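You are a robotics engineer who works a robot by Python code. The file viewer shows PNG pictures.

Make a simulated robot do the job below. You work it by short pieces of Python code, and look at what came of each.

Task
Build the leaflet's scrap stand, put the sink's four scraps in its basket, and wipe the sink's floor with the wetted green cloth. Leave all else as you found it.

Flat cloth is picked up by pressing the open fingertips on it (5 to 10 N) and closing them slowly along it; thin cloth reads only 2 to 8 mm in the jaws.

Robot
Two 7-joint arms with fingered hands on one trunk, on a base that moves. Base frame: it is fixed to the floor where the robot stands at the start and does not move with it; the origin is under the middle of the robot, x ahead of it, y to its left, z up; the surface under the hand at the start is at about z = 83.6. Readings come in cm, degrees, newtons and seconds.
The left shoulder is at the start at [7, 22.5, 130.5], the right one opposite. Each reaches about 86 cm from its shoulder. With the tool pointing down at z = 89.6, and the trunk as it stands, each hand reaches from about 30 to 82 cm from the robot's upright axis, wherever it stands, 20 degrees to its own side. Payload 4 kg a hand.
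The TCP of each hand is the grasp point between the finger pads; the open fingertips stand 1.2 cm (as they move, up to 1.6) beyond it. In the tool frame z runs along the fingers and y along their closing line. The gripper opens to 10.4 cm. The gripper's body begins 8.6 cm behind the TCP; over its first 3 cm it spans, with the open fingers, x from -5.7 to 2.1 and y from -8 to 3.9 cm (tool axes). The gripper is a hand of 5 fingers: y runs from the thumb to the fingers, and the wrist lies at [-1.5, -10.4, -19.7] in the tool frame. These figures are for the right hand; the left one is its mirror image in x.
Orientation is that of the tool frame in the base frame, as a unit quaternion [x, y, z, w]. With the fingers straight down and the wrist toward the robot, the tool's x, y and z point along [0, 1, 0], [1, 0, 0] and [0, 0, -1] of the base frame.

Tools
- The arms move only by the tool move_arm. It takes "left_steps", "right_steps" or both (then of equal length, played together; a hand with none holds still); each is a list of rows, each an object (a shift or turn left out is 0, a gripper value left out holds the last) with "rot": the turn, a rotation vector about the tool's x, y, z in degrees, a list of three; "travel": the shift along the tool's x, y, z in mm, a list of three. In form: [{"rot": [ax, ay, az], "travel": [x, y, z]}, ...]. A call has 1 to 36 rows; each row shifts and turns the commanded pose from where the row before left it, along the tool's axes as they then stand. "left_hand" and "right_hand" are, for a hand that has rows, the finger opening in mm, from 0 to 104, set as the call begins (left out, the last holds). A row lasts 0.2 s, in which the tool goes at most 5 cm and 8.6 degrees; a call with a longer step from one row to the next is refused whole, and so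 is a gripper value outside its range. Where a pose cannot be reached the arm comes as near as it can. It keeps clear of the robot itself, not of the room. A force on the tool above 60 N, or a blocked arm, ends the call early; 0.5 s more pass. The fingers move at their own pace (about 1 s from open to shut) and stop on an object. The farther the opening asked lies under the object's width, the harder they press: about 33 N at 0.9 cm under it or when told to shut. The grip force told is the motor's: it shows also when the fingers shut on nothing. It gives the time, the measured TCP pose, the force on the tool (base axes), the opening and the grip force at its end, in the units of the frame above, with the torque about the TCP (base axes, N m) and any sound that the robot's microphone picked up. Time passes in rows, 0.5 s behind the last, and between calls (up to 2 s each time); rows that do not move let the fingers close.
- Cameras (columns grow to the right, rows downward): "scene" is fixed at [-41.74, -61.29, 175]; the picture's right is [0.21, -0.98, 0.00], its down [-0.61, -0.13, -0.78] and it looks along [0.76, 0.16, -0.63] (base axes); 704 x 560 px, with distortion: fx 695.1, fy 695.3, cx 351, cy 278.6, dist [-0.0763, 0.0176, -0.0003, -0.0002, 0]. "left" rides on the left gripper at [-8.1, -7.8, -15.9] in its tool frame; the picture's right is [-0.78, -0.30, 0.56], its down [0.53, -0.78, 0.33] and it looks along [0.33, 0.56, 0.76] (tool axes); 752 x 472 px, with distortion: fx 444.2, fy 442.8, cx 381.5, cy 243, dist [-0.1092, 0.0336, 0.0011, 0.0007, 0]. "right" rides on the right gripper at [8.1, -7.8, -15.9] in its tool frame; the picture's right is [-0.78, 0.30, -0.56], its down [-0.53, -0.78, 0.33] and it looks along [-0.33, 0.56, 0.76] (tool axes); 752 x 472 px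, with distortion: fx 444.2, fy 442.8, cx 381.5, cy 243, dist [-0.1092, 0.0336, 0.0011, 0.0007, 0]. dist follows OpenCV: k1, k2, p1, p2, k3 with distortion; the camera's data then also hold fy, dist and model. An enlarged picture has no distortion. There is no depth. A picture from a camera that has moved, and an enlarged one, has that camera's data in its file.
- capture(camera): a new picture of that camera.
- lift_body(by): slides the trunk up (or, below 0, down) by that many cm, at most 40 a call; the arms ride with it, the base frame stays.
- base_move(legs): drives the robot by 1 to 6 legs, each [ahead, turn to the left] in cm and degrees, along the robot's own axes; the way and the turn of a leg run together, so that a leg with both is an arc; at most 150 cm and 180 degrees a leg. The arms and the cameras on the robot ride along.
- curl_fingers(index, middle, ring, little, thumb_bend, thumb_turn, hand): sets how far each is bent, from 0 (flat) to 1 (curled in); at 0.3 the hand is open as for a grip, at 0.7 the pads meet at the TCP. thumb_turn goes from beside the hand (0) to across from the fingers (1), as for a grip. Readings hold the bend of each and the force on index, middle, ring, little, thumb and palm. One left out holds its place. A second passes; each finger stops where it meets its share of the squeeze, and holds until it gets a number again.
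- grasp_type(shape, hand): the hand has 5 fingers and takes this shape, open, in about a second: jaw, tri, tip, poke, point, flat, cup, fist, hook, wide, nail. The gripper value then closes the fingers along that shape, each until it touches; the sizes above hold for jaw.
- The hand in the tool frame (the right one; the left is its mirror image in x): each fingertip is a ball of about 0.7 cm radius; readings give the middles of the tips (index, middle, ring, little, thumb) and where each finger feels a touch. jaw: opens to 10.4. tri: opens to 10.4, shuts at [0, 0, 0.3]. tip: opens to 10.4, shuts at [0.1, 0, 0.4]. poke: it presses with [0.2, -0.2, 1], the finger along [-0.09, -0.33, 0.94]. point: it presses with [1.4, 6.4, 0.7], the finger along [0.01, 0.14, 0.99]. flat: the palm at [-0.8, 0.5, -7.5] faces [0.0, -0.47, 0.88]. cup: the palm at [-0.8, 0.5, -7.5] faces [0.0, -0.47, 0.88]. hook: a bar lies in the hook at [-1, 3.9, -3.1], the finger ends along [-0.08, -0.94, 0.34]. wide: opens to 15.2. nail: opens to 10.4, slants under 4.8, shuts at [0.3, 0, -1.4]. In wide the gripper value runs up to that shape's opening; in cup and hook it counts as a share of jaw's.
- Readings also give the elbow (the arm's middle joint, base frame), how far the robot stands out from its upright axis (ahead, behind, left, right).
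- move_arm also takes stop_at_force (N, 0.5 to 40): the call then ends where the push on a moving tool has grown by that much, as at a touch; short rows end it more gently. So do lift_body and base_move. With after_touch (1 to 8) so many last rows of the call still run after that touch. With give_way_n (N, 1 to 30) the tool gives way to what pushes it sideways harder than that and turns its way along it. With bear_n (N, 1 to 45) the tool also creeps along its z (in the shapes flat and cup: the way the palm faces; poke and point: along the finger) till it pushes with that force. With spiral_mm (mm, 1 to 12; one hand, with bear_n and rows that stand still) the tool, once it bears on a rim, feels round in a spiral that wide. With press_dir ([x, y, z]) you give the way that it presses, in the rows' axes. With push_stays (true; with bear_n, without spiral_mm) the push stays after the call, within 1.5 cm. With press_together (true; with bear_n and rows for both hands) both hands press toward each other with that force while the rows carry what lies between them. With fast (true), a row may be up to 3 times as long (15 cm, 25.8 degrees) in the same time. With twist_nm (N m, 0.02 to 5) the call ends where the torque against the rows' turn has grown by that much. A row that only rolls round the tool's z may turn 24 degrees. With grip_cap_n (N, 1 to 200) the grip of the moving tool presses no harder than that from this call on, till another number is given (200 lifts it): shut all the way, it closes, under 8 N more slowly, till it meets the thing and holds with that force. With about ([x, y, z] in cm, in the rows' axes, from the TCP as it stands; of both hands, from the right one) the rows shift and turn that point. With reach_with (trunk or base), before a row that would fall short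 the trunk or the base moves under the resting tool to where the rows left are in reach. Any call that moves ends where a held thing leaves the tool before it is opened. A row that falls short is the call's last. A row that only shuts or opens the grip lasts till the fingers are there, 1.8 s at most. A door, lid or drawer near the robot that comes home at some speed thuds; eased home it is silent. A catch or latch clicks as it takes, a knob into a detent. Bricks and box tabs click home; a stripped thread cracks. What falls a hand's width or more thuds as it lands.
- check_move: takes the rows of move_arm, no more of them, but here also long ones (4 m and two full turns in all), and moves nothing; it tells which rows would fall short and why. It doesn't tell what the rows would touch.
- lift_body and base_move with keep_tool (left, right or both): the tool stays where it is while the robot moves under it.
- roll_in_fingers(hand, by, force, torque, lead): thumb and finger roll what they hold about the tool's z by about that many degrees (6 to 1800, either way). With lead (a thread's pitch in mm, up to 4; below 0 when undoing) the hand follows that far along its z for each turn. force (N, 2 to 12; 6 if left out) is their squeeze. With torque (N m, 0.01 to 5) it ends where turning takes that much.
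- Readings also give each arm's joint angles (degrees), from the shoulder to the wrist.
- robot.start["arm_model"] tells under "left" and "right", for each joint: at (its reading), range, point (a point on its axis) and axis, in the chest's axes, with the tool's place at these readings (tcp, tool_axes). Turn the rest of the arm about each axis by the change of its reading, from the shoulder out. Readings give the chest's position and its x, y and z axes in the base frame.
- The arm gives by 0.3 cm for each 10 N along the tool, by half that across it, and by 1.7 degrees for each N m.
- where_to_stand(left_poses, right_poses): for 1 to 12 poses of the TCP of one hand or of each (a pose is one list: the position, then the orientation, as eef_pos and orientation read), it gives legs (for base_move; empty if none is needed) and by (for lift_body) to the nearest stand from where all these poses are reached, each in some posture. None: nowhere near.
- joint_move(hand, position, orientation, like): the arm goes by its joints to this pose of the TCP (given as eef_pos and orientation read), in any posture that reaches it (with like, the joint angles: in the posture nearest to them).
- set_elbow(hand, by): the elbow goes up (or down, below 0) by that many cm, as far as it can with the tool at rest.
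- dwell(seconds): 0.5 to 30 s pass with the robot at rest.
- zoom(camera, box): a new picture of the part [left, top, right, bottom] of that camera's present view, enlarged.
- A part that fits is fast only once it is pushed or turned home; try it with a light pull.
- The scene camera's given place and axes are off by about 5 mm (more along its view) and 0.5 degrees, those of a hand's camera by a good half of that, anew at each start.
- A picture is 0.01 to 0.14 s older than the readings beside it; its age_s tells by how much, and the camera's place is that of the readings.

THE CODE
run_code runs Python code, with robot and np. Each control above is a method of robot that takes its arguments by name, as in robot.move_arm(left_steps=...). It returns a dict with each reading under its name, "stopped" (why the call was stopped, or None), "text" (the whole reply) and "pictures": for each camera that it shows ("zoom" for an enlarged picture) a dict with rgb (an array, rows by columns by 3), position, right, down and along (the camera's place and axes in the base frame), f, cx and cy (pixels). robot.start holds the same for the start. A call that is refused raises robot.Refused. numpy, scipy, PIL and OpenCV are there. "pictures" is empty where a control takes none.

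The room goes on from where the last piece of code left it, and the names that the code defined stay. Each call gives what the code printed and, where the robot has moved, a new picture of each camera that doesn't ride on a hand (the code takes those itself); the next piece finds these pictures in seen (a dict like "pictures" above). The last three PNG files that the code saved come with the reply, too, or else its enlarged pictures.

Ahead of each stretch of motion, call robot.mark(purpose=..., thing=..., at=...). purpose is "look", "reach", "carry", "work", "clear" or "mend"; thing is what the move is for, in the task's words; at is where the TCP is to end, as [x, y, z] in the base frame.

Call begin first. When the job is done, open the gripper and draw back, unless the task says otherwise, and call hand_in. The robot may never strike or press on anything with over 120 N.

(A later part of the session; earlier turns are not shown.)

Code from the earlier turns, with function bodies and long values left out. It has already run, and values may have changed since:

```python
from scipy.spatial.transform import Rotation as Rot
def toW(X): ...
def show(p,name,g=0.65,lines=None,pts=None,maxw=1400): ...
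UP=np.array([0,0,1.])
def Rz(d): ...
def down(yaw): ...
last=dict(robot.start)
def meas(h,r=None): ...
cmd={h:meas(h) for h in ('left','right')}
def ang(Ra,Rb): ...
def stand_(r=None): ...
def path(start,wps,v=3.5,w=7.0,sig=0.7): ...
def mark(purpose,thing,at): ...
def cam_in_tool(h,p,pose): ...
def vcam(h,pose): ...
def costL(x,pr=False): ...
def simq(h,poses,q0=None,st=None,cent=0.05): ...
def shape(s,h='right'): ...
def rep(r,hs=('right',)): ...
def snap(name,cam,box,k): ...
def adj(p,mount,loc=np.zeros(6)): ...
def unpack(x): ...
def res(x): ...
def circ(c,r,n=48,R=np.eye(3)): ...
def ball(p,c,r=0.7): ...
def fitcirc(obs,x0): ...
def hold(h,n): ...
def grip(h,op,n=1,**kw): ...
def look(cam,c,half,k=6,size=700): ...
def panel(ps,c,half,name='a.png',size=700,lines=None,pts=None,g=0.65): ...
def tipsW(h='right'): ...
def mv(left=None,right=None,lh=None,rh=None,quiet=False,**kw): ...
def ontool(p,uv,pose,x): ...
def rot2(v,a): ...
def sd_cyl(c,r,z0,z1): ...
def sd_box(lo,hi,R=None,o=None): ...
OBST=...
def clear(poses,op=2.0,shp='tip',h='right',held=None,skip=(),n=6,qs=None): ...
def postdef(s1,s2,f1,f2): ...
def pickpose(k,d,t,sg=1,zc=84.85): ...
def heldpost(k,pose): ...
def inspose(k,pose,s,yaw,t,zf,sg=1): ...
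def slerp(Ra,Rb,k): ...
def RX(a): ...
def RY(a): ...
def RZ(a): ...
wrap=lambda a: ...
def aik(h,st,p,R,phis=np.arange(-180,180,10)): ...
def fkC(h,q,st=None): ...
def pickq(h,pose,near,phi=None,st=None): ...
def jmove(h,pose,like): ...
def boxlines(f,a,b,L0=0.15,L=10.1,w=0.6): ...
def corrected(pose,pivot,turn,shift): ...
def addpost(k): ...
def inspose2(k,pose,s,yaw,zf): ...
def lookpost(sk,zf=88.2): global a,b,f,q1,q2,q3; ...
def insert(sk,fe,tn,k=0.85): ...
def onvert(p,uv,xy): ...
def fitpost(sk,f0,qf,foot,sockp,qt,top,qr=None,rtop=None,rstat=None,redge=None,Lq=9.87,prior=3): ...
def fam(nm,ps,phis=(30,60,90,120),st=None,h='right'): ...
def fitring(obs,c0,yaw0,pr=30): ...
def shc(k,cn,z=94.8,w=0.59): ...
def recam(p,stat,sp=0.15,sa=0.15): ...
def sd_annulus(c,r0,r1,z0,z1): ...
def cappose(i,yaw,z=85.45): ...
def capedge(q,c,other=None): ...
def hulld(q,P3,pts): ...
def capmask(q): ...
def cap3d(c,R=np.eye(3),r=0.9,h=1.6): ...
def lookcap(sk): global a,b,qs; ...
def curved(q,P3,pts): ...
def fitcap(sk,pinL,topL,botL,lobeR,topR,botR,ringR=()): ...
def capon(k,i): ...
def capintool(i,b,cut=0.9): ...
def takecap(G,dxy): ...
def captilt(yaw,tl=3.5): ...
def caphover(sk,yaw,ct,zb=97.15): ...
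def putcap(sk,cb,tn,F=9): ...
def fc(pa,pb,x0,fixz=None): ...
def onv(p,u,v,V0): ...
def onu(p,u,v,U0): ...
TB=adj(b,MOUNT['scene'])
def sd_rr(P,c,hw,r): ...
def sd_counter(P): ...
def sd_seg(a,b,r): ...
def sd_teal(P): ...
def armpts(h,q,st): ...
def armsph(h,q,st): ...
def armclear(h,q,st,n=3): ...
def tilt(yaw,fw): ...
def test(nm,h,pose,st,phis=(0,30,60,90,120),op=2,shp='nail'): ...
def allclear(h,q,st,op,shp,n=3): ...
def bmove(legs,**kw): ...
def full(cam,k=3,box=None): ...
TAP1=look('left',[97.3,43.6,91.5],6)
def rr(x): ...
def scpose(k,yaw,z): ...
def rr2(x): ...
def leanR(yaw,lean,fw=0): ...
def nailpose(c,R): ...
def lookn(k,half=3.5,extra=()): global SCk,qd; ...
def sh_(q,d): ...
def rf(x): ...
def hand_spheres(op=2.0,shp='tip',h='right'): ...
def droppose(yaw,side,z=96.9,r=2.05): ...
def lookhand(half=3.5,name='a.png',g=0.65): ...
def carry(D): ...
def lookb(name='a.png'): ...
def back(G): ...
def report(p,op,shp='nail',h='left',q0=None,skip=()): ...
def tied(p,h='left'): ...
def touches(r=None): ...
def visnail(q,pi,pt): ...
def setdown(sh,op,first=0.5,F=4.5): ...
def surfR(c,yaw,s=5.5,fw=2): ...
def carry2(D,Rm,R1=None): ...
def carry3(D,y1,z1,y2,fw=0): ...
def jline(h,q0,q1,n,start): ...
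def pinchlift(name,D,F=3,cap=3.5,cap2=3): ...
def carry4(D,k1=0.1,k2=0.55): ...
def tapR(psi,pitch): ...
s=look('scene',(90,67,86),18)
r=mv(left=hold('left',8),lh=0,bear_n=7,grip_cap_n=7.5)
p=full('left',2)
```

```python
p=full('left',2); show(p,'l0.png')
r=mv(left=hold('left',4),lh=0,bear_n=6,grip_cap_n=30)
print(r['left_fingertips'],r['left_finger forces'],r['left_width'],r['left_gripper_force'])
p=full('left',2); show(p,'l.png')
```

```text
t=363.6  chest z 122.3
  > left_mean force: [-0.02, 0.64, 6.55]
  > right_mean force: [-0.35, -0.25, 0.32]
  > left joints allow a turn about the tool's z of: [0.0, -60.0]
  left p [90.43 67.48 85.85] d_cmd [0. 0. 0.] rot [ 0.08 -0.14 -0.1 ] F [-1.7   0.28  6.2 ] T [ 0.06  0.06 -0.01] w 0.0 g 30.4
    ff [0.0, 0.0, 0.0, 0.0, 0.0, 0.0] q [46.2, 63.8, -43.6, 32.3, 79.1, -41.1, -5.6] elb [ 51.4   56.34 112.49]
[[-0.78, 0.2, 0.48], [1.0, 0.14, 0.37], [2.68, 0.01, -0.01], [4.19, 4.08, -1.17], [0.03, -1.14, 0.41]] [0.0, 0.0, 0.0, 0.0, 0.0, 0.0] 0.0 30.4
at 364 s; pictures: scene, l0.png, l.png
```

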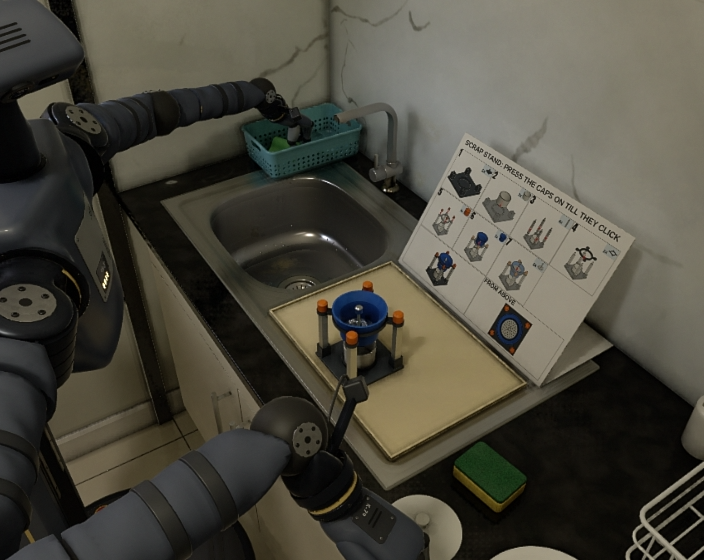

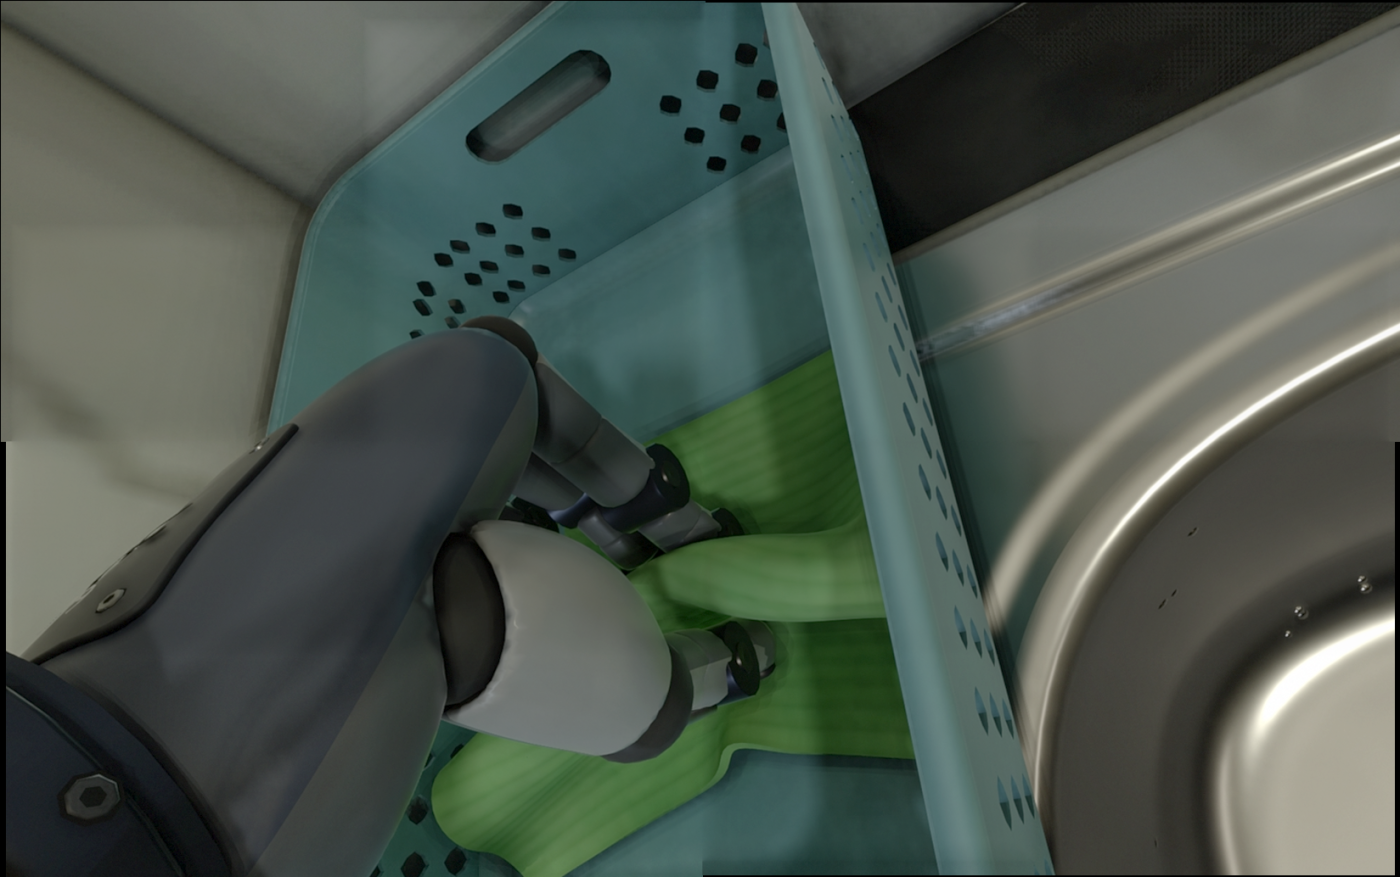

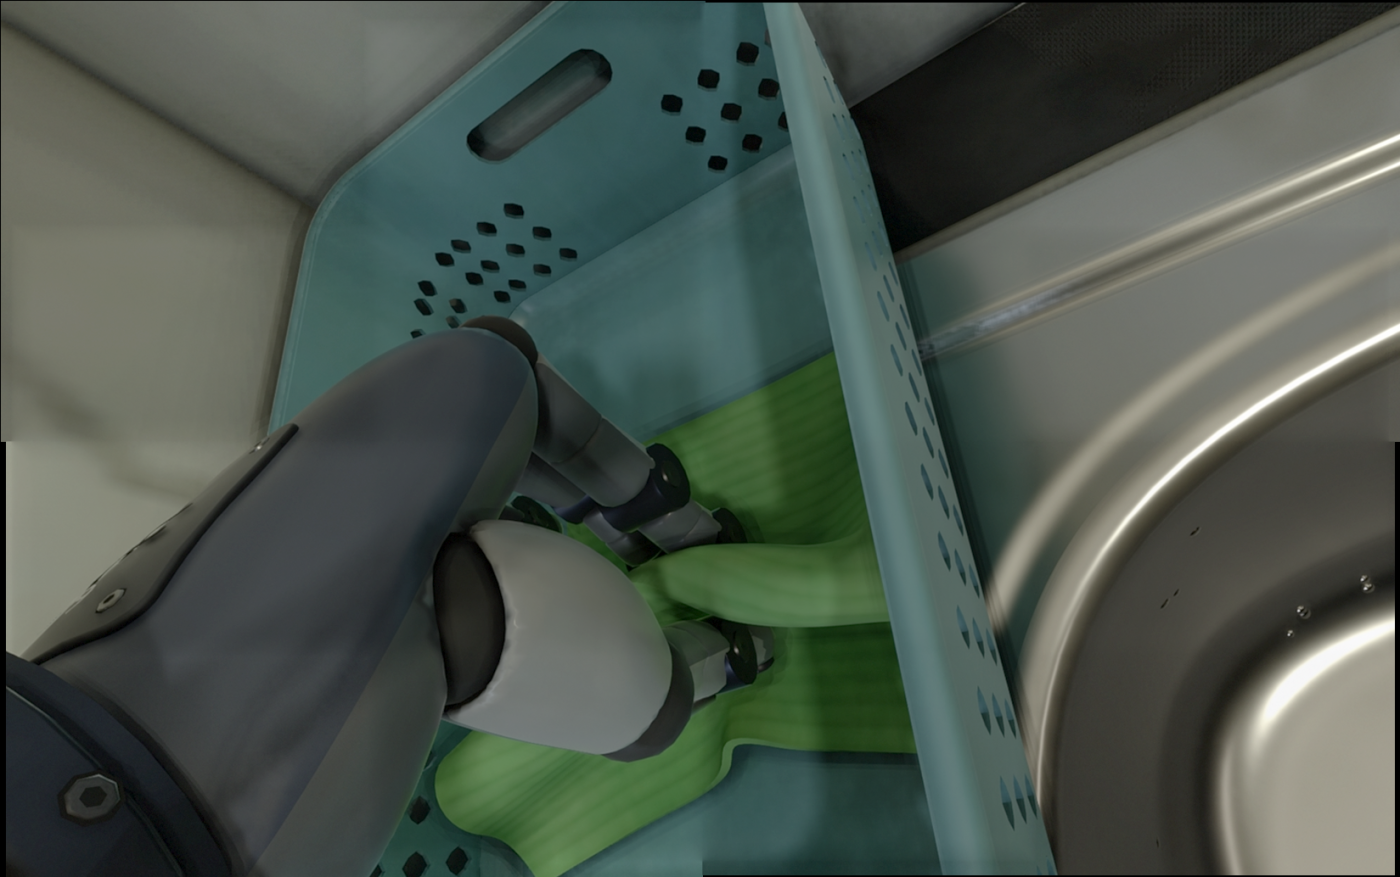

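```python
p0=cmd['left']
P1=path(p0,[((90.3,67.5,89),down(13),0.3),((88.5,67.5,98),down(8),0.7)],v=3.5,w=7)
print(report(P1,1,'jaw',skip=('teal',)))
P2=path(P1[-1],[((86,66.5,104),down(5),0.7),((76,54,104),down(-5))],v=3.5,w=7)
print(report(P1+P2,1,'jaw',skip=('teal',)))
print(list(OBST.keys()) if isinstance(OBST,dict) else OBST)
```

```text
10 every row is in reach
left 
[('counter', (1.07, 'thumbtip', 0)), ('wallL', (4.59, 'palm', 3)), ('wallB', (10.45, 'palm', 0)), ('spout', (10.74, 'camera', 3))]
(6.5, 'wallL', 'fore', 8) err 0.02 margin 30.0 [ 48.  78. -42.  51.  80. -53.  -1.   0.] elbow [ 47.65  60.66 117.96]
(True, 6.5)
20 every row is in reach
left 
[('counter', (1.07, 'thumbtip', 0)), ('wallL', (4.59, 'palm', 3)), ('spout', (10.34, 'f0', 19)), ('wallB', (10.45, 'palm', 0))]
(5.9, 'wallL', 'upper', 17) err 0.02 margin 30.0 [ 40. 108. -51. 103.  88. -43.  22.   0.] elbow [ 36.46  64.81 129.86]
(True, 5.9)
['counter', 'plate', 'cup', 'leaflet', 'rimL', 'rimR', 'rimF', 'sponge', 'lid', 'rack', 'bottle', 'sFL', 'sFR', 'sBL', 'sBR', 'postBL', 'postBR', 'postFL', 'postFR', 'ringtop', 'lobeFL', 'lobeFR', 'lobeBL', 'lobeBR', 'pinFL', 'pinFR', 'pinBL', 'pinBR', 'basket', 'knob', 'teal', 'wallL', 'wallB', 'spout', 'column', 'tapbody', 'lever']
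at 364 s; pictures: scene
```

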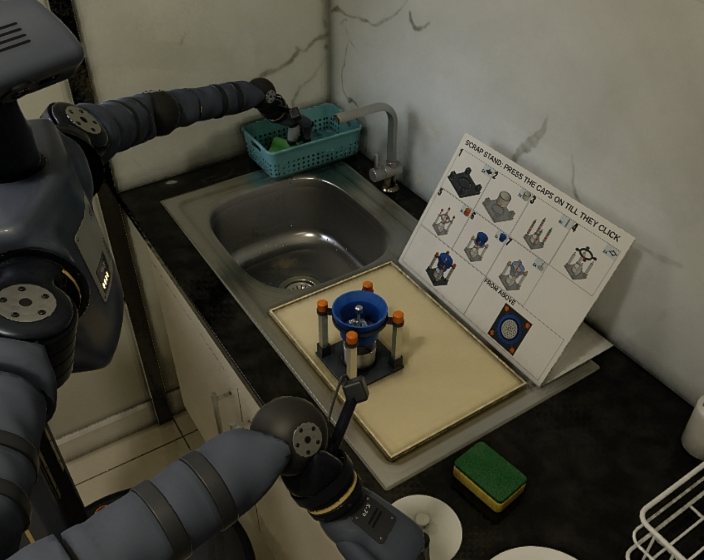

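```python
P1=path(p0,[((90.3,67.5,89),down(13),0.3),((88,67.3,100),down(7),0.7)],v=3.5,w=7)
mark('carry','green cloth',P1[-1][0])
r=mv(left=P1)
print(r['left_fingertips'],r['left_finger forces'],r['left_width'],r['left_gripper_force'])
p=full('left',2); show(p,'l.png')
s=look('scene',(88,67,94),18); show(s,'s.png')
```

```text
t=366.2  chest z 122.2
  > left joints allow a turn about the tool's z of: [30.0, -90.0]
  left p [87.99 67.2  99.55] d_cmd [-0.01 -0.1  -0.45] rot [0.04 0.11 0.05] F [ 0.35 -0.64 -0.5 ] T [-0.03 -0.    0.03] w 0.0 g 29.8
    ff [0.0, 0.0, 0.1, 0.0, 0.1, 0.0] q [46.7, 80.0, -39.8, 54.9, 80.4, -55.0, -0.6] elb [ 47.04  61.41 118.52]
[[-0.78, 0.2, 0.48], [0.97, 0.12, 0.48], [2.68, 0.01, -0.01], [4.25, 4.05, -1.18], [0.03, -1.14, 0.41]] [0.0, 0.0, 0.1, 0.0, 0.1, 0.0] 0.0 29.8
at 366 s; pictures: scene, l.png, s.png
```

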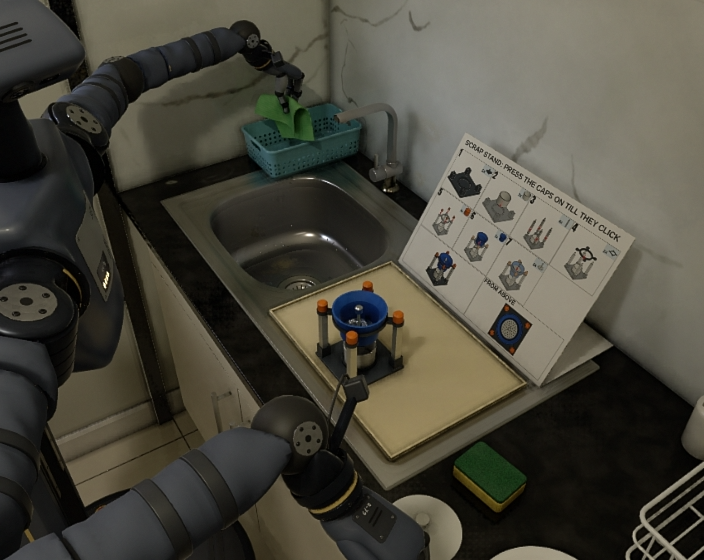

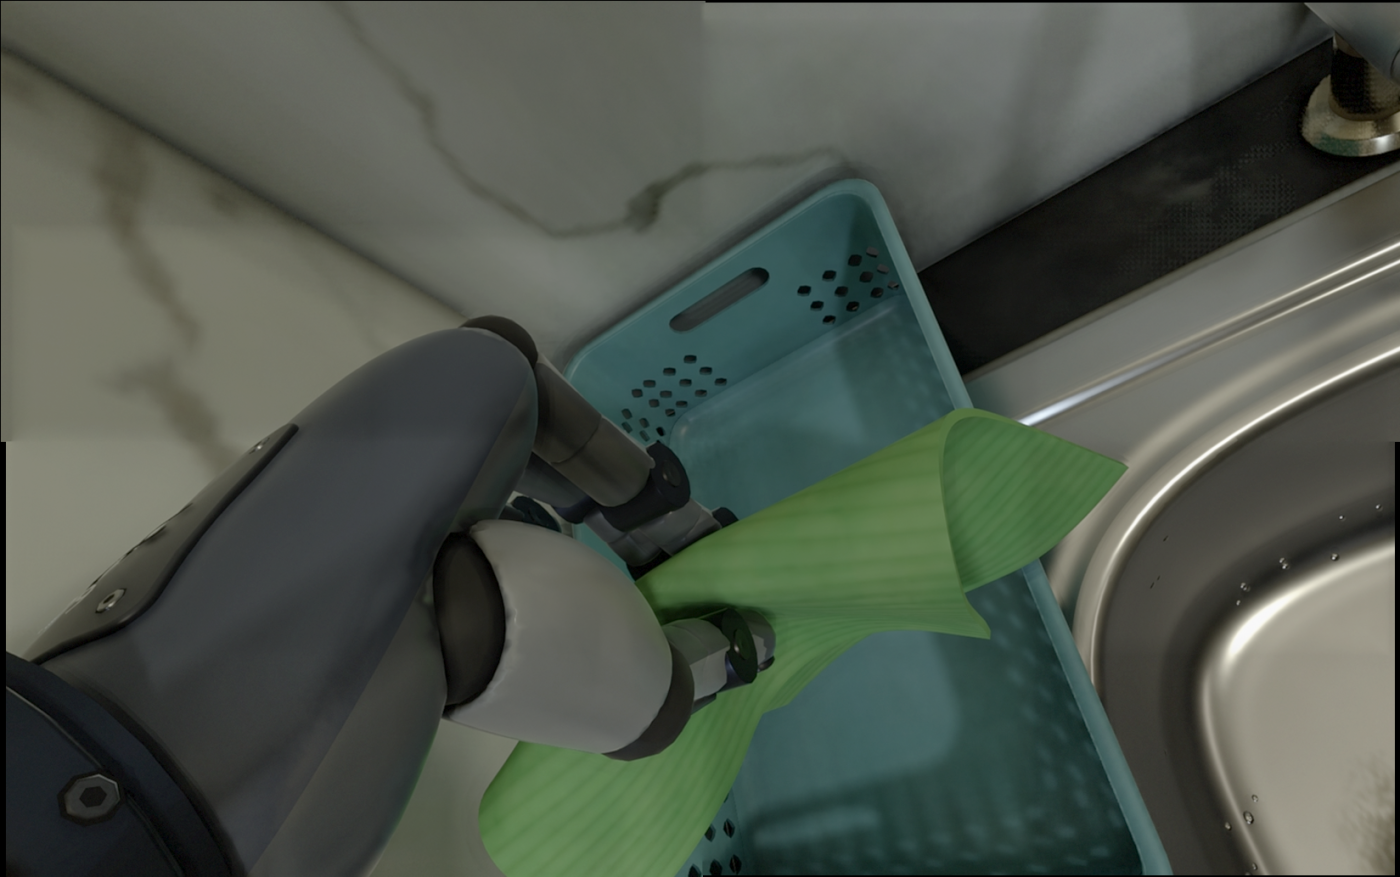

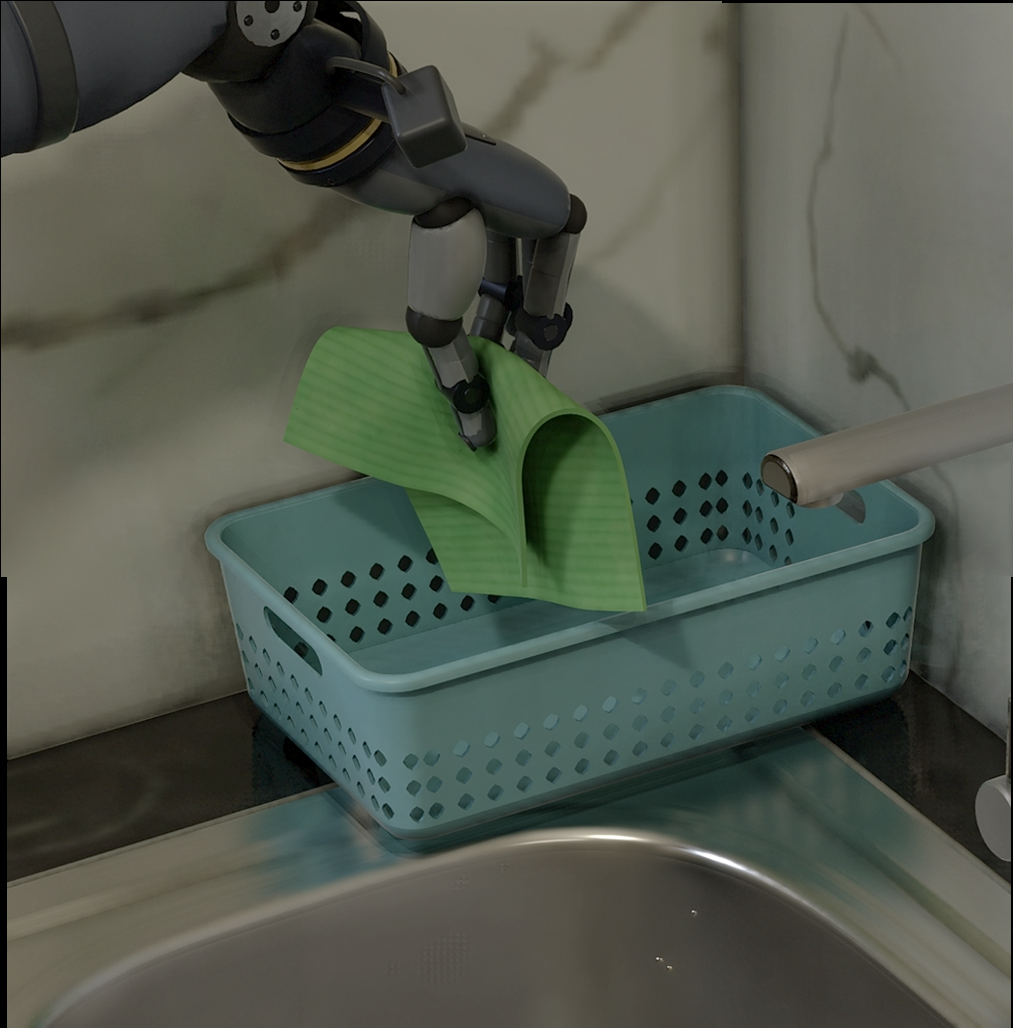

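```python
s=look('scene',(98,43.5,92),8); show(s,'s.png')
show(TB,'tb.png'); show(TAP1,'t1.png')
```

```text
at 366 s; pictures: s.png, tb.png, t1.png
```

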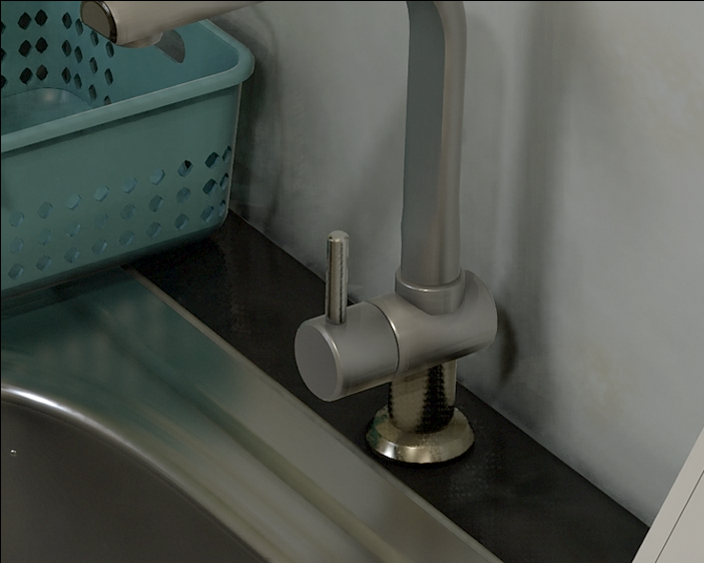

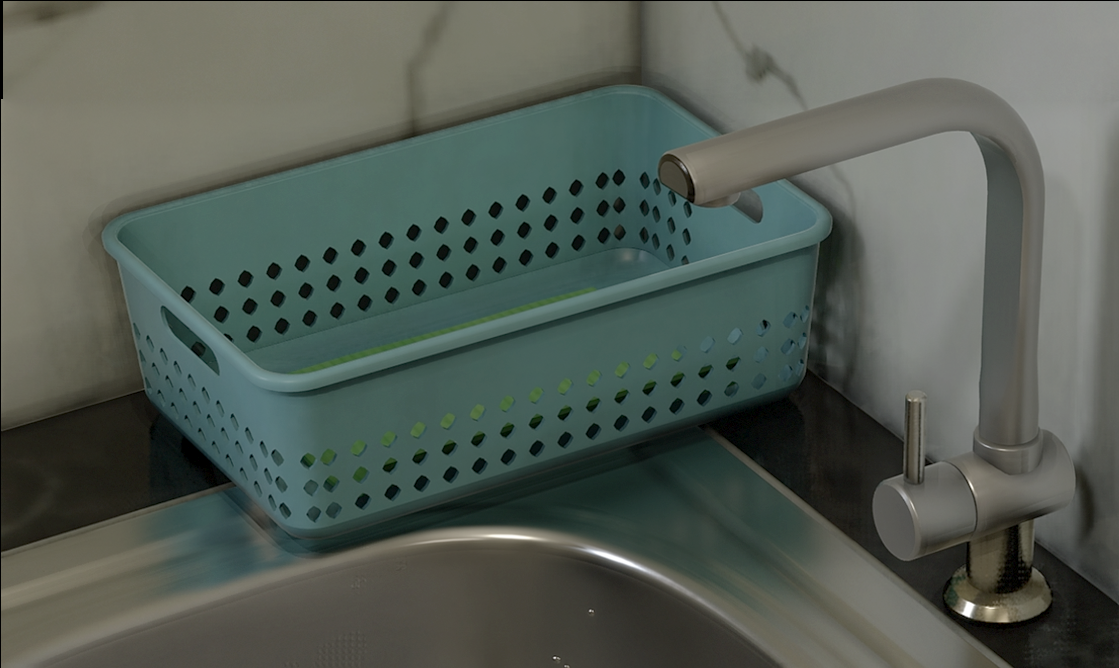

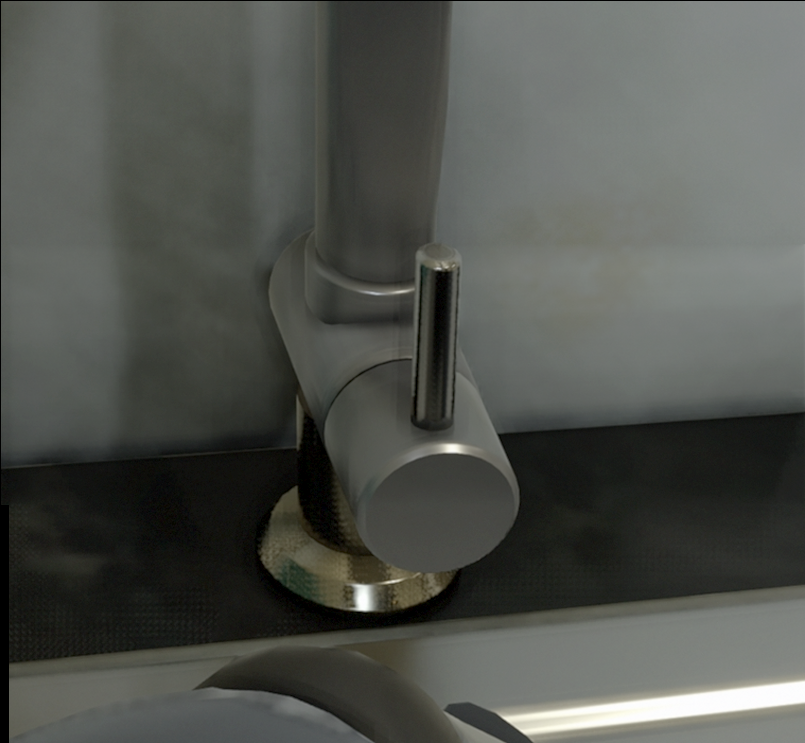

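```python
print({k:OBST[k] for k in ['spout','column','tapbody','lever']})
st=(15,15,31,115)
for psi,pi in [(50,30),(65,30),(65,20),(80,30),(65,45)]:
    test((psi,pi),'right',(np.array([97.1,43.5,93.6]),tapR(psi,pi)),st,phis=(60,90,120),op=1.6,shp='tip')
    R=tapR(psi,pi); print('   cam',np.array([97.1,43.5,93.6])+R@np.array([8.1,-7.8,-15.9]))
```

```text
{'spout': <function sd_seg.<locals>.f at 0x7f85383a67a0>, 'column': <function sd_seg.<locals>.f at 0x7f85383efec0>, 'tapbody': <function sd_seg.<locals>.f at 0x7f85383ec900>, 'lever': <function sd_seg.<locals>.f at 0x7f85383ed300>}
(50, 30) d 59.9 [('spout', (-0.07, 'camera', 0)), ('lever', (0.46, 'thumbtip', 0))]
    [ 60  66  13 -61  49  -3 -56 143  29] [(2.3, 'pinFL', 'upper'), (2.9, 'basket', 'upper')]
    [ 90  78  15 -92  49  16 -55 158  14] [(6.2, 'spout', 'fore'), (6.9, 'pinFL', 'upper')]
   cam [ 84.88  41.07 108.56]
(65, 30) d 59.0 [('lever', (0.46, 'thumbtip', 0)), ('column', (0.71, 'f0tip', 0))]
    [ 60  64  19 -59  53   7 -42 128  42] [(0.1, 'basket', 'upper'), (0.5, 'pinFL', 'upper')]
    [ 90  78  23 -91  53  18 -39 149  23] [(5.6, 'pinBL', 'fore'), (5.8, 'basket', 'upper')]
    [ 120   91   19 -123   53   27  -33  171    1] [(7.8, 'spout', 'fore'), (11.4, 'pinBL', 'fore')]
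   cam [ 85.92  37.99 108.56]
(65, 20) d 58.8 [('lever', (0.47, 'thumbtip', 0)), ('column', (0.75, 'f0tip', 0))]
    [ 60  61  20 -59  54  -6 -34 145  27] [(-1.9, 'basket', 'upper'), (-1.4, 'pinFL', 'upper')]
    [ 90  74  24 -91  54   0 -35 170   2] [(3.8, 'pinBL', 'fore'), (4.0, 'basket', 'upper')]
    [ 120   88   20 -123   54    6  -34 -166    6] [(9.4, 'pinBL', 'fore'), (10.2, 'basket', 'fore')]
   cam [ 84.89  35.77 106.65]
(80, 30) d 60.0 [('column', (0.23, 'f0', 0)), ('lever', (0.46, 'thumbtip', 0))]
    [ 60  65  22 -57  49  33 -27  98  45] [(0.1, 'basket', 'upper'), (0.9, 'pinBL', 'fore')]
    [ 90  77  26 -90  49  36 -19 124  47] [(5.1, 'pinBL', 'fore'), (5.6, 'basket', 'fore')]
    [ 120   90   22 -122   49   24  -13  164    8] [(9.3, 'leaflet', 'fore'), (10.1, 'pinBL', 'fore')]
   cam [ 87.73  35.28 108.56]
(65, 45) d 60.6 [('spout', (0.39, 'camera', 0)), ('lever', (0.45, 'thumbtip', 0))]
    [ 60  71  14 -60  45  20 -52 110  37] [(4.1, 'spout', 'fore'), (4.3, 'pinFL', 'upper')]
    [ 90  82  17 -91  45  38 -46 123  40] [(4.1, 'spout', 'fore'), (8.5, 'pinFL', 'upper')]
    [ 120   93   14 -122   45   57  -38  135   25] [(4.1, 'spout', 'fore'), (12.9, 'pinFL', 'upper')]
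   cam [ 87.7   41.8  110.57]
at 366 s; pictures: none, as the robot has not moved
```

```python
def tapR3(psi,pitch,roll): return tapR(psi,pitch)@Rot.from_euler('z',roll,degrees=True).as_matrix()
PIN=np.array([97.1,43.5,93.7])
res=[]
skipo=[k for k in OBST if k not in ('spout','column','tapbody','wallB','leaflet','counter')]
for psi in (55,65,72,80,90):
  for pi in (10,20,30,40,50):
    for ro in (-30,-20,-10,0,10,20,30):
        R=tapR3(psi,pi,ro); p=PIN-R@np.array([0,0,0.4])
        c0=clear([(p,R)],1.6,'tip','right',skip=skipo,n=1)[0]
        cs=clear([(p+d,R) for d in np.array([[0,3,-1.2],[0,-3,-1.2],[-2.2,0,-0.8]])],0.75,'tip','right',skip=skipo,n=6)
        csp=clear([(p,R),(p+np.array([0,3,-1.2]),R),(p+np.array([-2.2,0,-.8]),R)],1.,'tip','right',skip=[k for k in OBST if k!='spout'],n=1)[0][1][0]
        N,C,Rr=hand_spheres(0.75,'tip','right'); P=p+C@R.T; wd=(np.linalg.norm(P[:,:2]-[87.5,42.6],axis=1)-Rr); wd=wd[P[:,2]<106].min()
        o=aik('right',st,p,R,phis=(60,75,90,105)); o=o[o[:,6]<0] if len(o) else o
        best=max([(min(armclear('right',x[1:8],st,1)[0][0],x[8]/5),x[0],x[8]) for x in o],default=(-9,0,0))
        res.append((psi,pi,ro,c0[1][0],c0[0],cs[0][1][0],cs[0][0],csp,round(wd,1),np.round(best,1)))
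res2=[r for r in res if r[3]>0.6 and r[7]>1.0 and r[9][0]>3]
for r_ in res2: print(r_)
```

```text
(55, 30, -30, 1.07, 'column', 1.03, 'tapbody', 3.6, np.float64(2.8), array([ 3.4, 90. , 19.6]))
(55, 30, -20, 1.06, 'column', 0.91, 'tapbody', 1.9, np.float64(2.5), array([ 3.8, 90. , 19. ]))
(55, 40, -30, 0.95, 'column', 1.46, 'column', 1.84, np.float64(2.8), array([  5.7, 105. ,  28.4]))
(65, 10, -10, 1.02, 'column', -0.73, 'tapbody', 5.47, np.float64(3.7), array([  3.5, 105. ,  17.4]))
(65, 10, 0, 1.01, 'column', -0.75, 'tapbody', 4.28, np.float64(3.6), array([  3.1, 105. ,  15.4]))
(65, 20, 30, 1.16, 'tapbody', 0.0, 'tapbody', 2.35, np.float64(3.9), array([ 3.5, 75. , 17.3]))
(65, 30, -20, 0.9, 'column', 0.66, 'tapbody', 1.72, np.float64(3.8), array([ 3.6, 90. , 20.4]))
(65, 30, 30, 1.22, 'tapbody', 0.66, 'tapbody', 1.01, np.float64(3.7), array([ 4.5, 90. , 23.6]))
(65, 40, -30, 0.72, 'column', 1.03, 'column', 1.23, np.float64(4.0), array([  5.9, 105. ,  29.3]))
(72, 10, 0, 0.87, 'column', -0.92, 'tapbody', 5.16, np.float64(4.4), array([  4. , 105. ,  22.8]))
(72, 10, 10, 0.89, 'column', -1.01, 'tapbody', 4.71, np.float64(4.4), array([  3.3, 105. ,  16.5]))
(72, 20, 20, 0.98, 'column', -0.37, 'tapbody', 2.61, np.float64(4.4), array([ 3.3, 90. , 16.7]))
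(72, 20, 30, 1.12, 'column', -0.28, 'tapbody', 3.29, np.float64(4.6), array([ 4.2, 90. , 20.8]))
(72, 30, -20, 0.71, 'column', 0.53, 'tapbody', 2.14, np.float64(4.6), array([ 3.3, 90. , 20.9]))
(72, 30, 20, 0.99, 'column', 0.35, 'tapbody', 1.02, np.float64(4.3), array([ 6.6, 90. , 33.4]))
(72, 30, 30, 1.16, 'column', 0.41, 'tapbody', 1.77, np.float64(4.5), array([  5.6, 105. ,  29.7]))
(80, 10, 0, 0.64, 'column', -1.06, 'tapbody', 6.4, np.float64(5.2), array([  3.5, 105. ,  41.7]))
(80, 10, 10, 0.65, 'column', -1.11, 'tapbody', 6.11, np.float64(5.2), array([  4.6, 105. ,  30.3]))
(80, 10, 30, 0.81, 'column', -1.24, 'tapbody', 6.54, np.float64(5.5), array([ 4.3, 90. , 29.7]))
(80, 20, -20, 0.64, 'column', -0.3, 'tapbody', 5.75, np.float64(5.4), array([  3.5, 105. ,  40.8]))
(80, 20, 10, 0.61, 'column', -0.54, 'tapbody', 3.57, np.float64(5.1), array([ 4.2, 90. , 28. ]))
(80, 20, 20, 0.71, 'column', -0.54, 'tapbody', 3.8, np.float64(5.2), array([ 5.3, 90. , 36.7]))
(80, 20, 30, 0.85, 'column', -0.54, 'tapbody', 4.2, np.float64(5.4), array([  7.1, 105. ,  35.7]))
(80, 30, -30, 0.62, 'column', -0.04, 'column', 4.66, np.float64(5.7), array([  4.7, 105. ,  38.6]))
(80, 30, 20, 0.68, 'column', 0.03, 'column', 1.87, np.float64(5.0), array([  7.9, 105. ,  40.8]))
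(80, 30, 30, 0.88, 'column', 0.16, 'column', 2.37, np.float64(5.2), array([  6.9, 105. ,  40.9]))
(80, 40, 20, 0.61, 'column', -0.12, 'column', 1.06, np.float64(4.8), array([  5.6, 105. ,  38.4]))
at 366 s; pictures: none, as the robot has not moved
```

```python
st0=stand_(); print(st0)
TURN=52.5; DZ=-6.3
RL=tapR3(78,25,22)
def rotabout(pose,a,c=None):
    c=np.array([st0[0],st0[1],0]) if c is None else c
    return (c+Rz(a)@(pose[0]-c),Rz(a)@pose[1])
A=(np.array([83,27,106.5]),RL); A0=rotabout(A,-TURN); print(A0[0],ang(cmd['right'][1],A0[1]))
PR=path(cmd['right'],[A0],v=3.5,w=7)
print(report(PR,3,'tip','right'))
WL=(np.array([83.5,47,90.]),tilt(-5,25))
PL=path(cmd['left'],[((86.5,66,102),down(5),0.7),((79,53,101),tilt(-3,10)),((80,48.5,96),tilt(-5,20),0.8),WL+(0.6,)],v=3.0,w=6)
print(report(PL,1,'jaw','left'))
qr=simq('right',PR,cent=0)[-1][:7]; ql=simq('left',PL,cent=0)[-1][:7]
for a in np.linspace(0,TURN,12):
    st=(st0[0],st0[1],st0[2]+a,st0[3]); o=simq('left',[WL],q0=ql,st=st,cent=0)[-1]; ql=o[:7]
    print(round(a),np.round(o,1),armpts('left',ql,st)[1].round(0),allclear('left',ql,st,1,'jaw',2),'| R',allclear('right',qr,st,3,'tip',2))
st1=(st[0],st[1],st[2],st[3]+DZ)
print(allclear('left',ql,st1,1,'jaw',3),allclear('right',qr,st1,3,'tip',3))
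pin=PIN-RL@np.array([0,0,0.4])
PR2=path((A[0]+UP*DZ,RL),[(pin-RL[:,2]*6,RL),(pin,RL,0.3)],v=3.5)
qs=simq('right',PR2,q0=qr,st=st1,cent=0)
for q in qs: print(np.round(q,1),armpts('right',q[:7],st1)[1].round(0),allclear('right',q[:7],st1,1.6,'tip',3),armclear('right',q[:7],st1,1))
```

```text
(np.float64(15.033090168026), np.float64(15.061374439273465), -21.099999999999994, np.float64(122.24))
[ 65.88 -31.59 106.5 ] 69.20586411643788
13 every row is in reach
right 
[('rack', (13.6, 'f0', 9)), ('sponge', (14.53, 'f3', 12)), ('lid', (14.85, 'thumbtip', 3)), ('counter', (18.17, 'f0tip', 1))]
(24.7, 'lid', 'fore', 12) err 0.0 margin 18.0 [ 66.  64. -70. 111.  36. -52. 147.   0.] elbow [ 17.3  -40.7  116.18]
(True, 24.7)
16 every row is in reach
left 
[('wallL', (5.07, 'palm', 0)), ('spout', (5.82, 'palm', 10)), ('teal', (8.18, 'thumbtip', 4)), ('counter', (8.62, 'f2tip', 15))]
(5.7, 'wallL', 'upper', 9) err 0.02 margin 35.0 [ 47.  88. -81. 101. -10. -27. 108.   0.] elbow [ 43.66  63.45 120.52]
(True, 5.7)
0 [ 46.9  88.5 -80.6 100.5 -10.5 -26.6 108.    0. ] [ 44.  63. 121.] [(7.3, 'wallL', 'upper'), (7.41, 'spout', 'palm')] | R [(13.96, 'rack', 'f3'), (14.53, 'sponge', 'f3')]
5 [ 49.8  81.4 -79.   98.2  -2.4 -26.7  96.1   0. ] [ 42.  64. 118.] [(6.5, 'wallL', 'upper'), (7.42, 'spout', 'palm')] | R [(14.53, 'sponge', 'f3'), (15.71, 'rack', 'palm')]
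10 [ 53.9  74.1 -79.6  95.5   3.9 -27.   86.6   0. ] [ 41.  64. 116.] [(6.2, 'wallL', 'upper'), (7.42, 'spout', 'palm')] | R [(14.53, 'sponge', 'f3'), (17.03, 'pinBR', 'thumbtip')]
14 [ 58.   66.8 -81.3  92.2   8.4 -27.2  79.8   0. ] [ 41.  64. 115.] [(6.3, 'wallL', 'upper'), (7.42, 'spout', 'palm')] | R [(14.44, 'pinBR', 'f3'), (15.12, 'lobeBR', 'f3')]
19 [ 61.6  59.4 -83.5  88.4  12.  -27.   74.8   0. ] [ 40.  64. 114.] [(6.6, 'wallL', 'upper'), (7.42, 'spout', 'palm')] | R [(11.65, 'pinBR', 'f3'), (12.52, 'lobeBR', 'f3')]
24 [ 64.8  51.9 -85.8  84.1  15.  -26.3  71.    0. ] [ 40.  64. 113.] [(7.1, 'wallL', 'upper'), (7.42, 'spout', 'palm')] | R [(10.4, 'pinBR', 'f3'), (11.39, 'lobeBR', 'f3')]
29 [ 67.5  44.3 -88.1  79.2  17.9 -25.1  67.8   0. ] [ 39.  63. 113.] [(7.42, 'spout', 'palm'), (7.9, 'wallL', 'upper')] | R [(10.73, 'pinBR', 'palm'), (11.28, 'leaflet', 'f0tip')]
33 [ 69.9  36.5 -90.7  73.9  20.9 -23.3  65.1   0. ] [ 39.  62. 113.] [(7.41, 'spout', 'palm'), (8.62, 'counter', 'f2tip')] | R [(10.2, 'leaflet', 'f0tip'), (11.37, 'pinBR', 'palm')]
38 [ 72.1  28.5 -93.6  67.8  24.5 -20.9  62.5   0. ] [ 38.  60. 113.] [(7.41, 'spout', 'palm'), (8.62, 'counter', 'f2tip')] | R [(9.55, 'leaflet', 'f0tip'), (12.14, 'pinBL', 'palm')]
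43 [ 74.2  20.2 -97.4  61.   29.3 -17.7  59.9   0. ] [ 38.  59. 113.] [(7.42, 'spout', 'palm'), (8.62, 'counter', 'f2tip')] | R [(9.29, 'leaflet', 'f0'), (12.73, 'pinBL', 'palm')]
48 [  76.5   11.3 -102.8   53.2   36.3  -13.5   57.     0. ] [ 38.  57. 114.] [(7.42, 'spout', 'palm'), (8.62, 'counter', 'f2tip')] | R [(9.4, 'leaflet', 'f0'), (14.5, 'basket', 'fore')]
52 [  79.7    1.1 -113.2   43.8   48.5   -7.3   54.2    0. ] [ 38.  54. 116.] [(7.42, 'spout', 'palm'), (8.63, 'counter', 'f2tip')] | R [(11.15, 'leaflet', 'f0'), (13.29, 'spout', 'thumbtip')]
[(6.0, 'counter', 'f2'), (7.81, 'teal', 'palm'), (10.72, 'tapbody', 'f0')] [(7.9, 'basket', 'fore'), (8.0, 'pinBR', 'fore'), (8.1, 'knob', 'fore')]
[ 65.9  62.9 -69.7 110.4  35.7 -51.9 146.4   0. ] [ 61. -17. 110.] [(7.8, 'basket', 'fore'), (7.9, 'pinBR', 'fore'), (8.0, 'knob', 'fore')] [(7.8, 'basket', 'fore')]
[ 66.4  59.8 -70.  105.8  35.9 -50.9 144.9   0. ] [ 62. -15. 109.] [(6.96, 'leaflet', 'palm'), (7.2, 'basket', 'fore'), (7.2, 'pinBR', 'fore')] [(7.2, 'basket', 'fore')]
[ 67.5  54.7 -70.7  98.   36.6 -48.8 142.2   0. ] [ 63. -12. 109.] [(5.2, 'leaflet', 'palm'), (6.3, 'pinBR', 'fore'), (6.4, 'basket', 'fore')] [(6.3, 'pinBR', 'fore')]
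[ 68.7  49.2 -71.4  88.9  37.7 -46.1 138.9   0. ] [ 64.  -9. 108.] [(4.5, 'leaflet', 'palm'), (5.6, 'pinBR', 'fore'), (5.7, 'basket', 'fore')] [(5.6, 'pinBR', 'fore')]
[ 70.1  43.5 -72.2  79.   39.6 -42.9 135.    0. ] [ 64.  -6. 108.] [(5.2, 'basket', 'upper'), (5.2, 'pinBR', 'fore'), (5.4, 'pinBL', 'fore')] [(5.2, 'basket', 'upper')]
[ 71.4  38.2 -73.   69.6  41.9 -39.8 131.1   0. ] [ 65.  -3. 108.] [(5.0, 'pinBL', 'fore'), (5.1, 'basket', 'fore'), (5.1, 'knob', 'upper')] [(5.0, 'pinBL', 'fore')]
[ 71.9  34.8 -73.4  64.   43.  -38.  129.1   0. ] [ 65.  -1. 108.] [(3.94, 'lever', 'thumbtip'), (4.36, 'column', 'f0tip'), (4.8, 'knob', 'upper')] [(4.8, 'knob', 'upper')]
[ 72.1  32.6 -73.6  61.1  43.  -37.1 128.6   0. ] [ 65.   0. 108.] [(2.84, 'lever', 'thumbtip'), (3.42, 'column', 'f0tip'), (4.22, 'tapbody', 'f0tip')] [(4.6, 'pinBL', 'fore')]
[ 72.2  30.5 -73.8  58.2  43.  -36.3 128.1   0. ] [ 65.   1. 107.] [(1.85, 'lever', 'thumbtip'), (2.62, 'column', 'f0tip'), (3.31, 'tapbody', 'f0tip')] [(4.5, 'pinBL', 'fore')]
[ 72.3  28.4 -74.   55.2  43.2 -35.3 127.5   0. ] [ 64.   3. 107.] [(0.96, 'lever', 'thumbtip'), (1.89, 'column', 'f0tip'), (2.47, 'tapbody', 'f0tip')] [(4.4, 'pinBL', 'fore')]
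[ 72.5  26.3 -74.1  52.1  43.5 -34.4 126.7   0. ] [ 64.   4. 107.] [(0.39, 'lever', 'thumbtip'), (1.27, 'column', 'f0tip'), (1.76, 'tapbody', 'f0tip')] [(4.4, 'pinBL', 'fore')]
[ 72.5  24.9 -74.3  50.2  43.7 -33.7 126.2   0. ] [ 64.   4. 107.] [(0.33, 'lever', 'thumbtip'), (0.91, 'column', 'f0tip'), (1.39, 'tapbody', 'f0tip')] [(4.5, 'basket', 'upper')]
[ 72.6  24.6 -74.3  49.7  43.9 -33.6 126.    0. ] [ 64.   5. 107.] [(0.33, 'lever', 'thumbtip'), (0.81, 'column', 'f0tip'), (1.31, 'tapbody', 'f0tip')] [(4.5, 'basket', 'upper')]
at 366 s; pictures: scene
```

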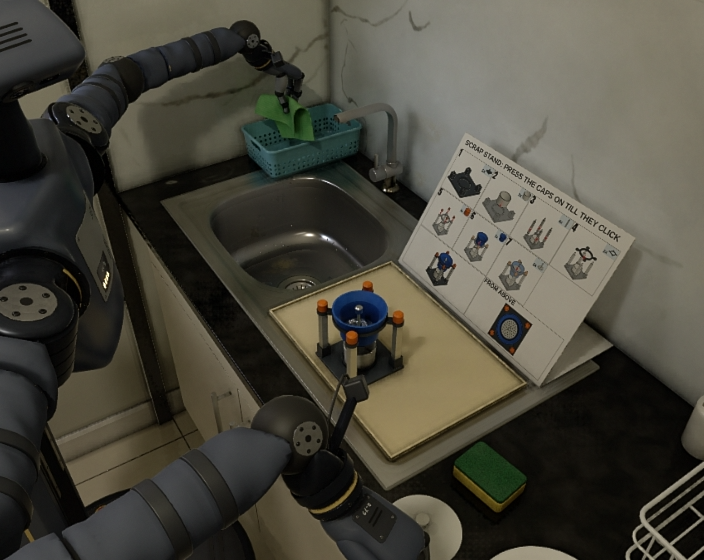

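```python
WL=(np.array([83.5,47,90.]),tilt(-5,18))
PL=path(cmd['left'],[((86.5,66,102),down(5),0.7),((79,53,101),tilt(-3,8)),((80,48.5,96),tilt(-5,15),0.8),WL+(0.6,)],v=3.0,w=6)
PR=path(cmd['right'],[A0],v=2.8,w=5.5)
ok,ac=report(PL,1,'jaw','left'); print(len(PR))
assert ok and ac>4
mark('carry','green cloth',WL[0])
r=mv(left=PL,right=PR,rh=18)
p=full('left',2); show(p,'l.png')
s=look('scene',(84,46,92),18); show(s,'s.png')
```

```text
16 every row is in reach
left 
[('wallL', (5.07, 'palm', 0)), ('spout', (5.25, 'palm', 10)), ('teal', (8.18, 'f2tip', 5)), ('counter', (8.51, 'f2tip', 15))]
(5.9, 'wallL', 'upper', 8) err 0.01 margin 36.0 [ 38.  88. -67.  99.  17. -25.  82.   0.] elbow [ 43.86  63.34 120.27]
15
t=369.8  chest z 122.3
  > left joints allow a turn about the tool's z of: [10.0, -160.0]
  > right joints allow a turn about the tool's z of: [90.0, -60.0]
  left p [83.43 46.99 89.52] d_cmd [-0.07 -0.01 -0.48] rot [ 0.06 -0.03 -0.07] F [-0.28 -0.71 -1.1 ] T [-0.    0.03  0.01] w 0.0 g 30.3
    ff [0.0, 0.0, 0.0, 0.1, 0.0, 0.1] q [40.1, 87.2, -69.4, 98.4, 15.0, -25.0, 83.1] elb [ 43.81  63.   119.89]
  right p [ 65.95 -31.54 106.42] d_cmd [ 0.07  0.05 -0.08] rot [-0.12  0.1  -0.05] F [ 0.71  0.42 -0.5 ] T [-0.04  0.05 -0.02] w 1.72 g 0.1
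    ff [0.0, 0.0, 0.0, 0.0, 0.0, 0.1] q [64.3, 63.4, -68.1, 111.6, 35.3, -52.6, 146.4] elb [ 17.31 -41.04 115.87]
at 370 s; pictures: scene, l.png, s.png
```

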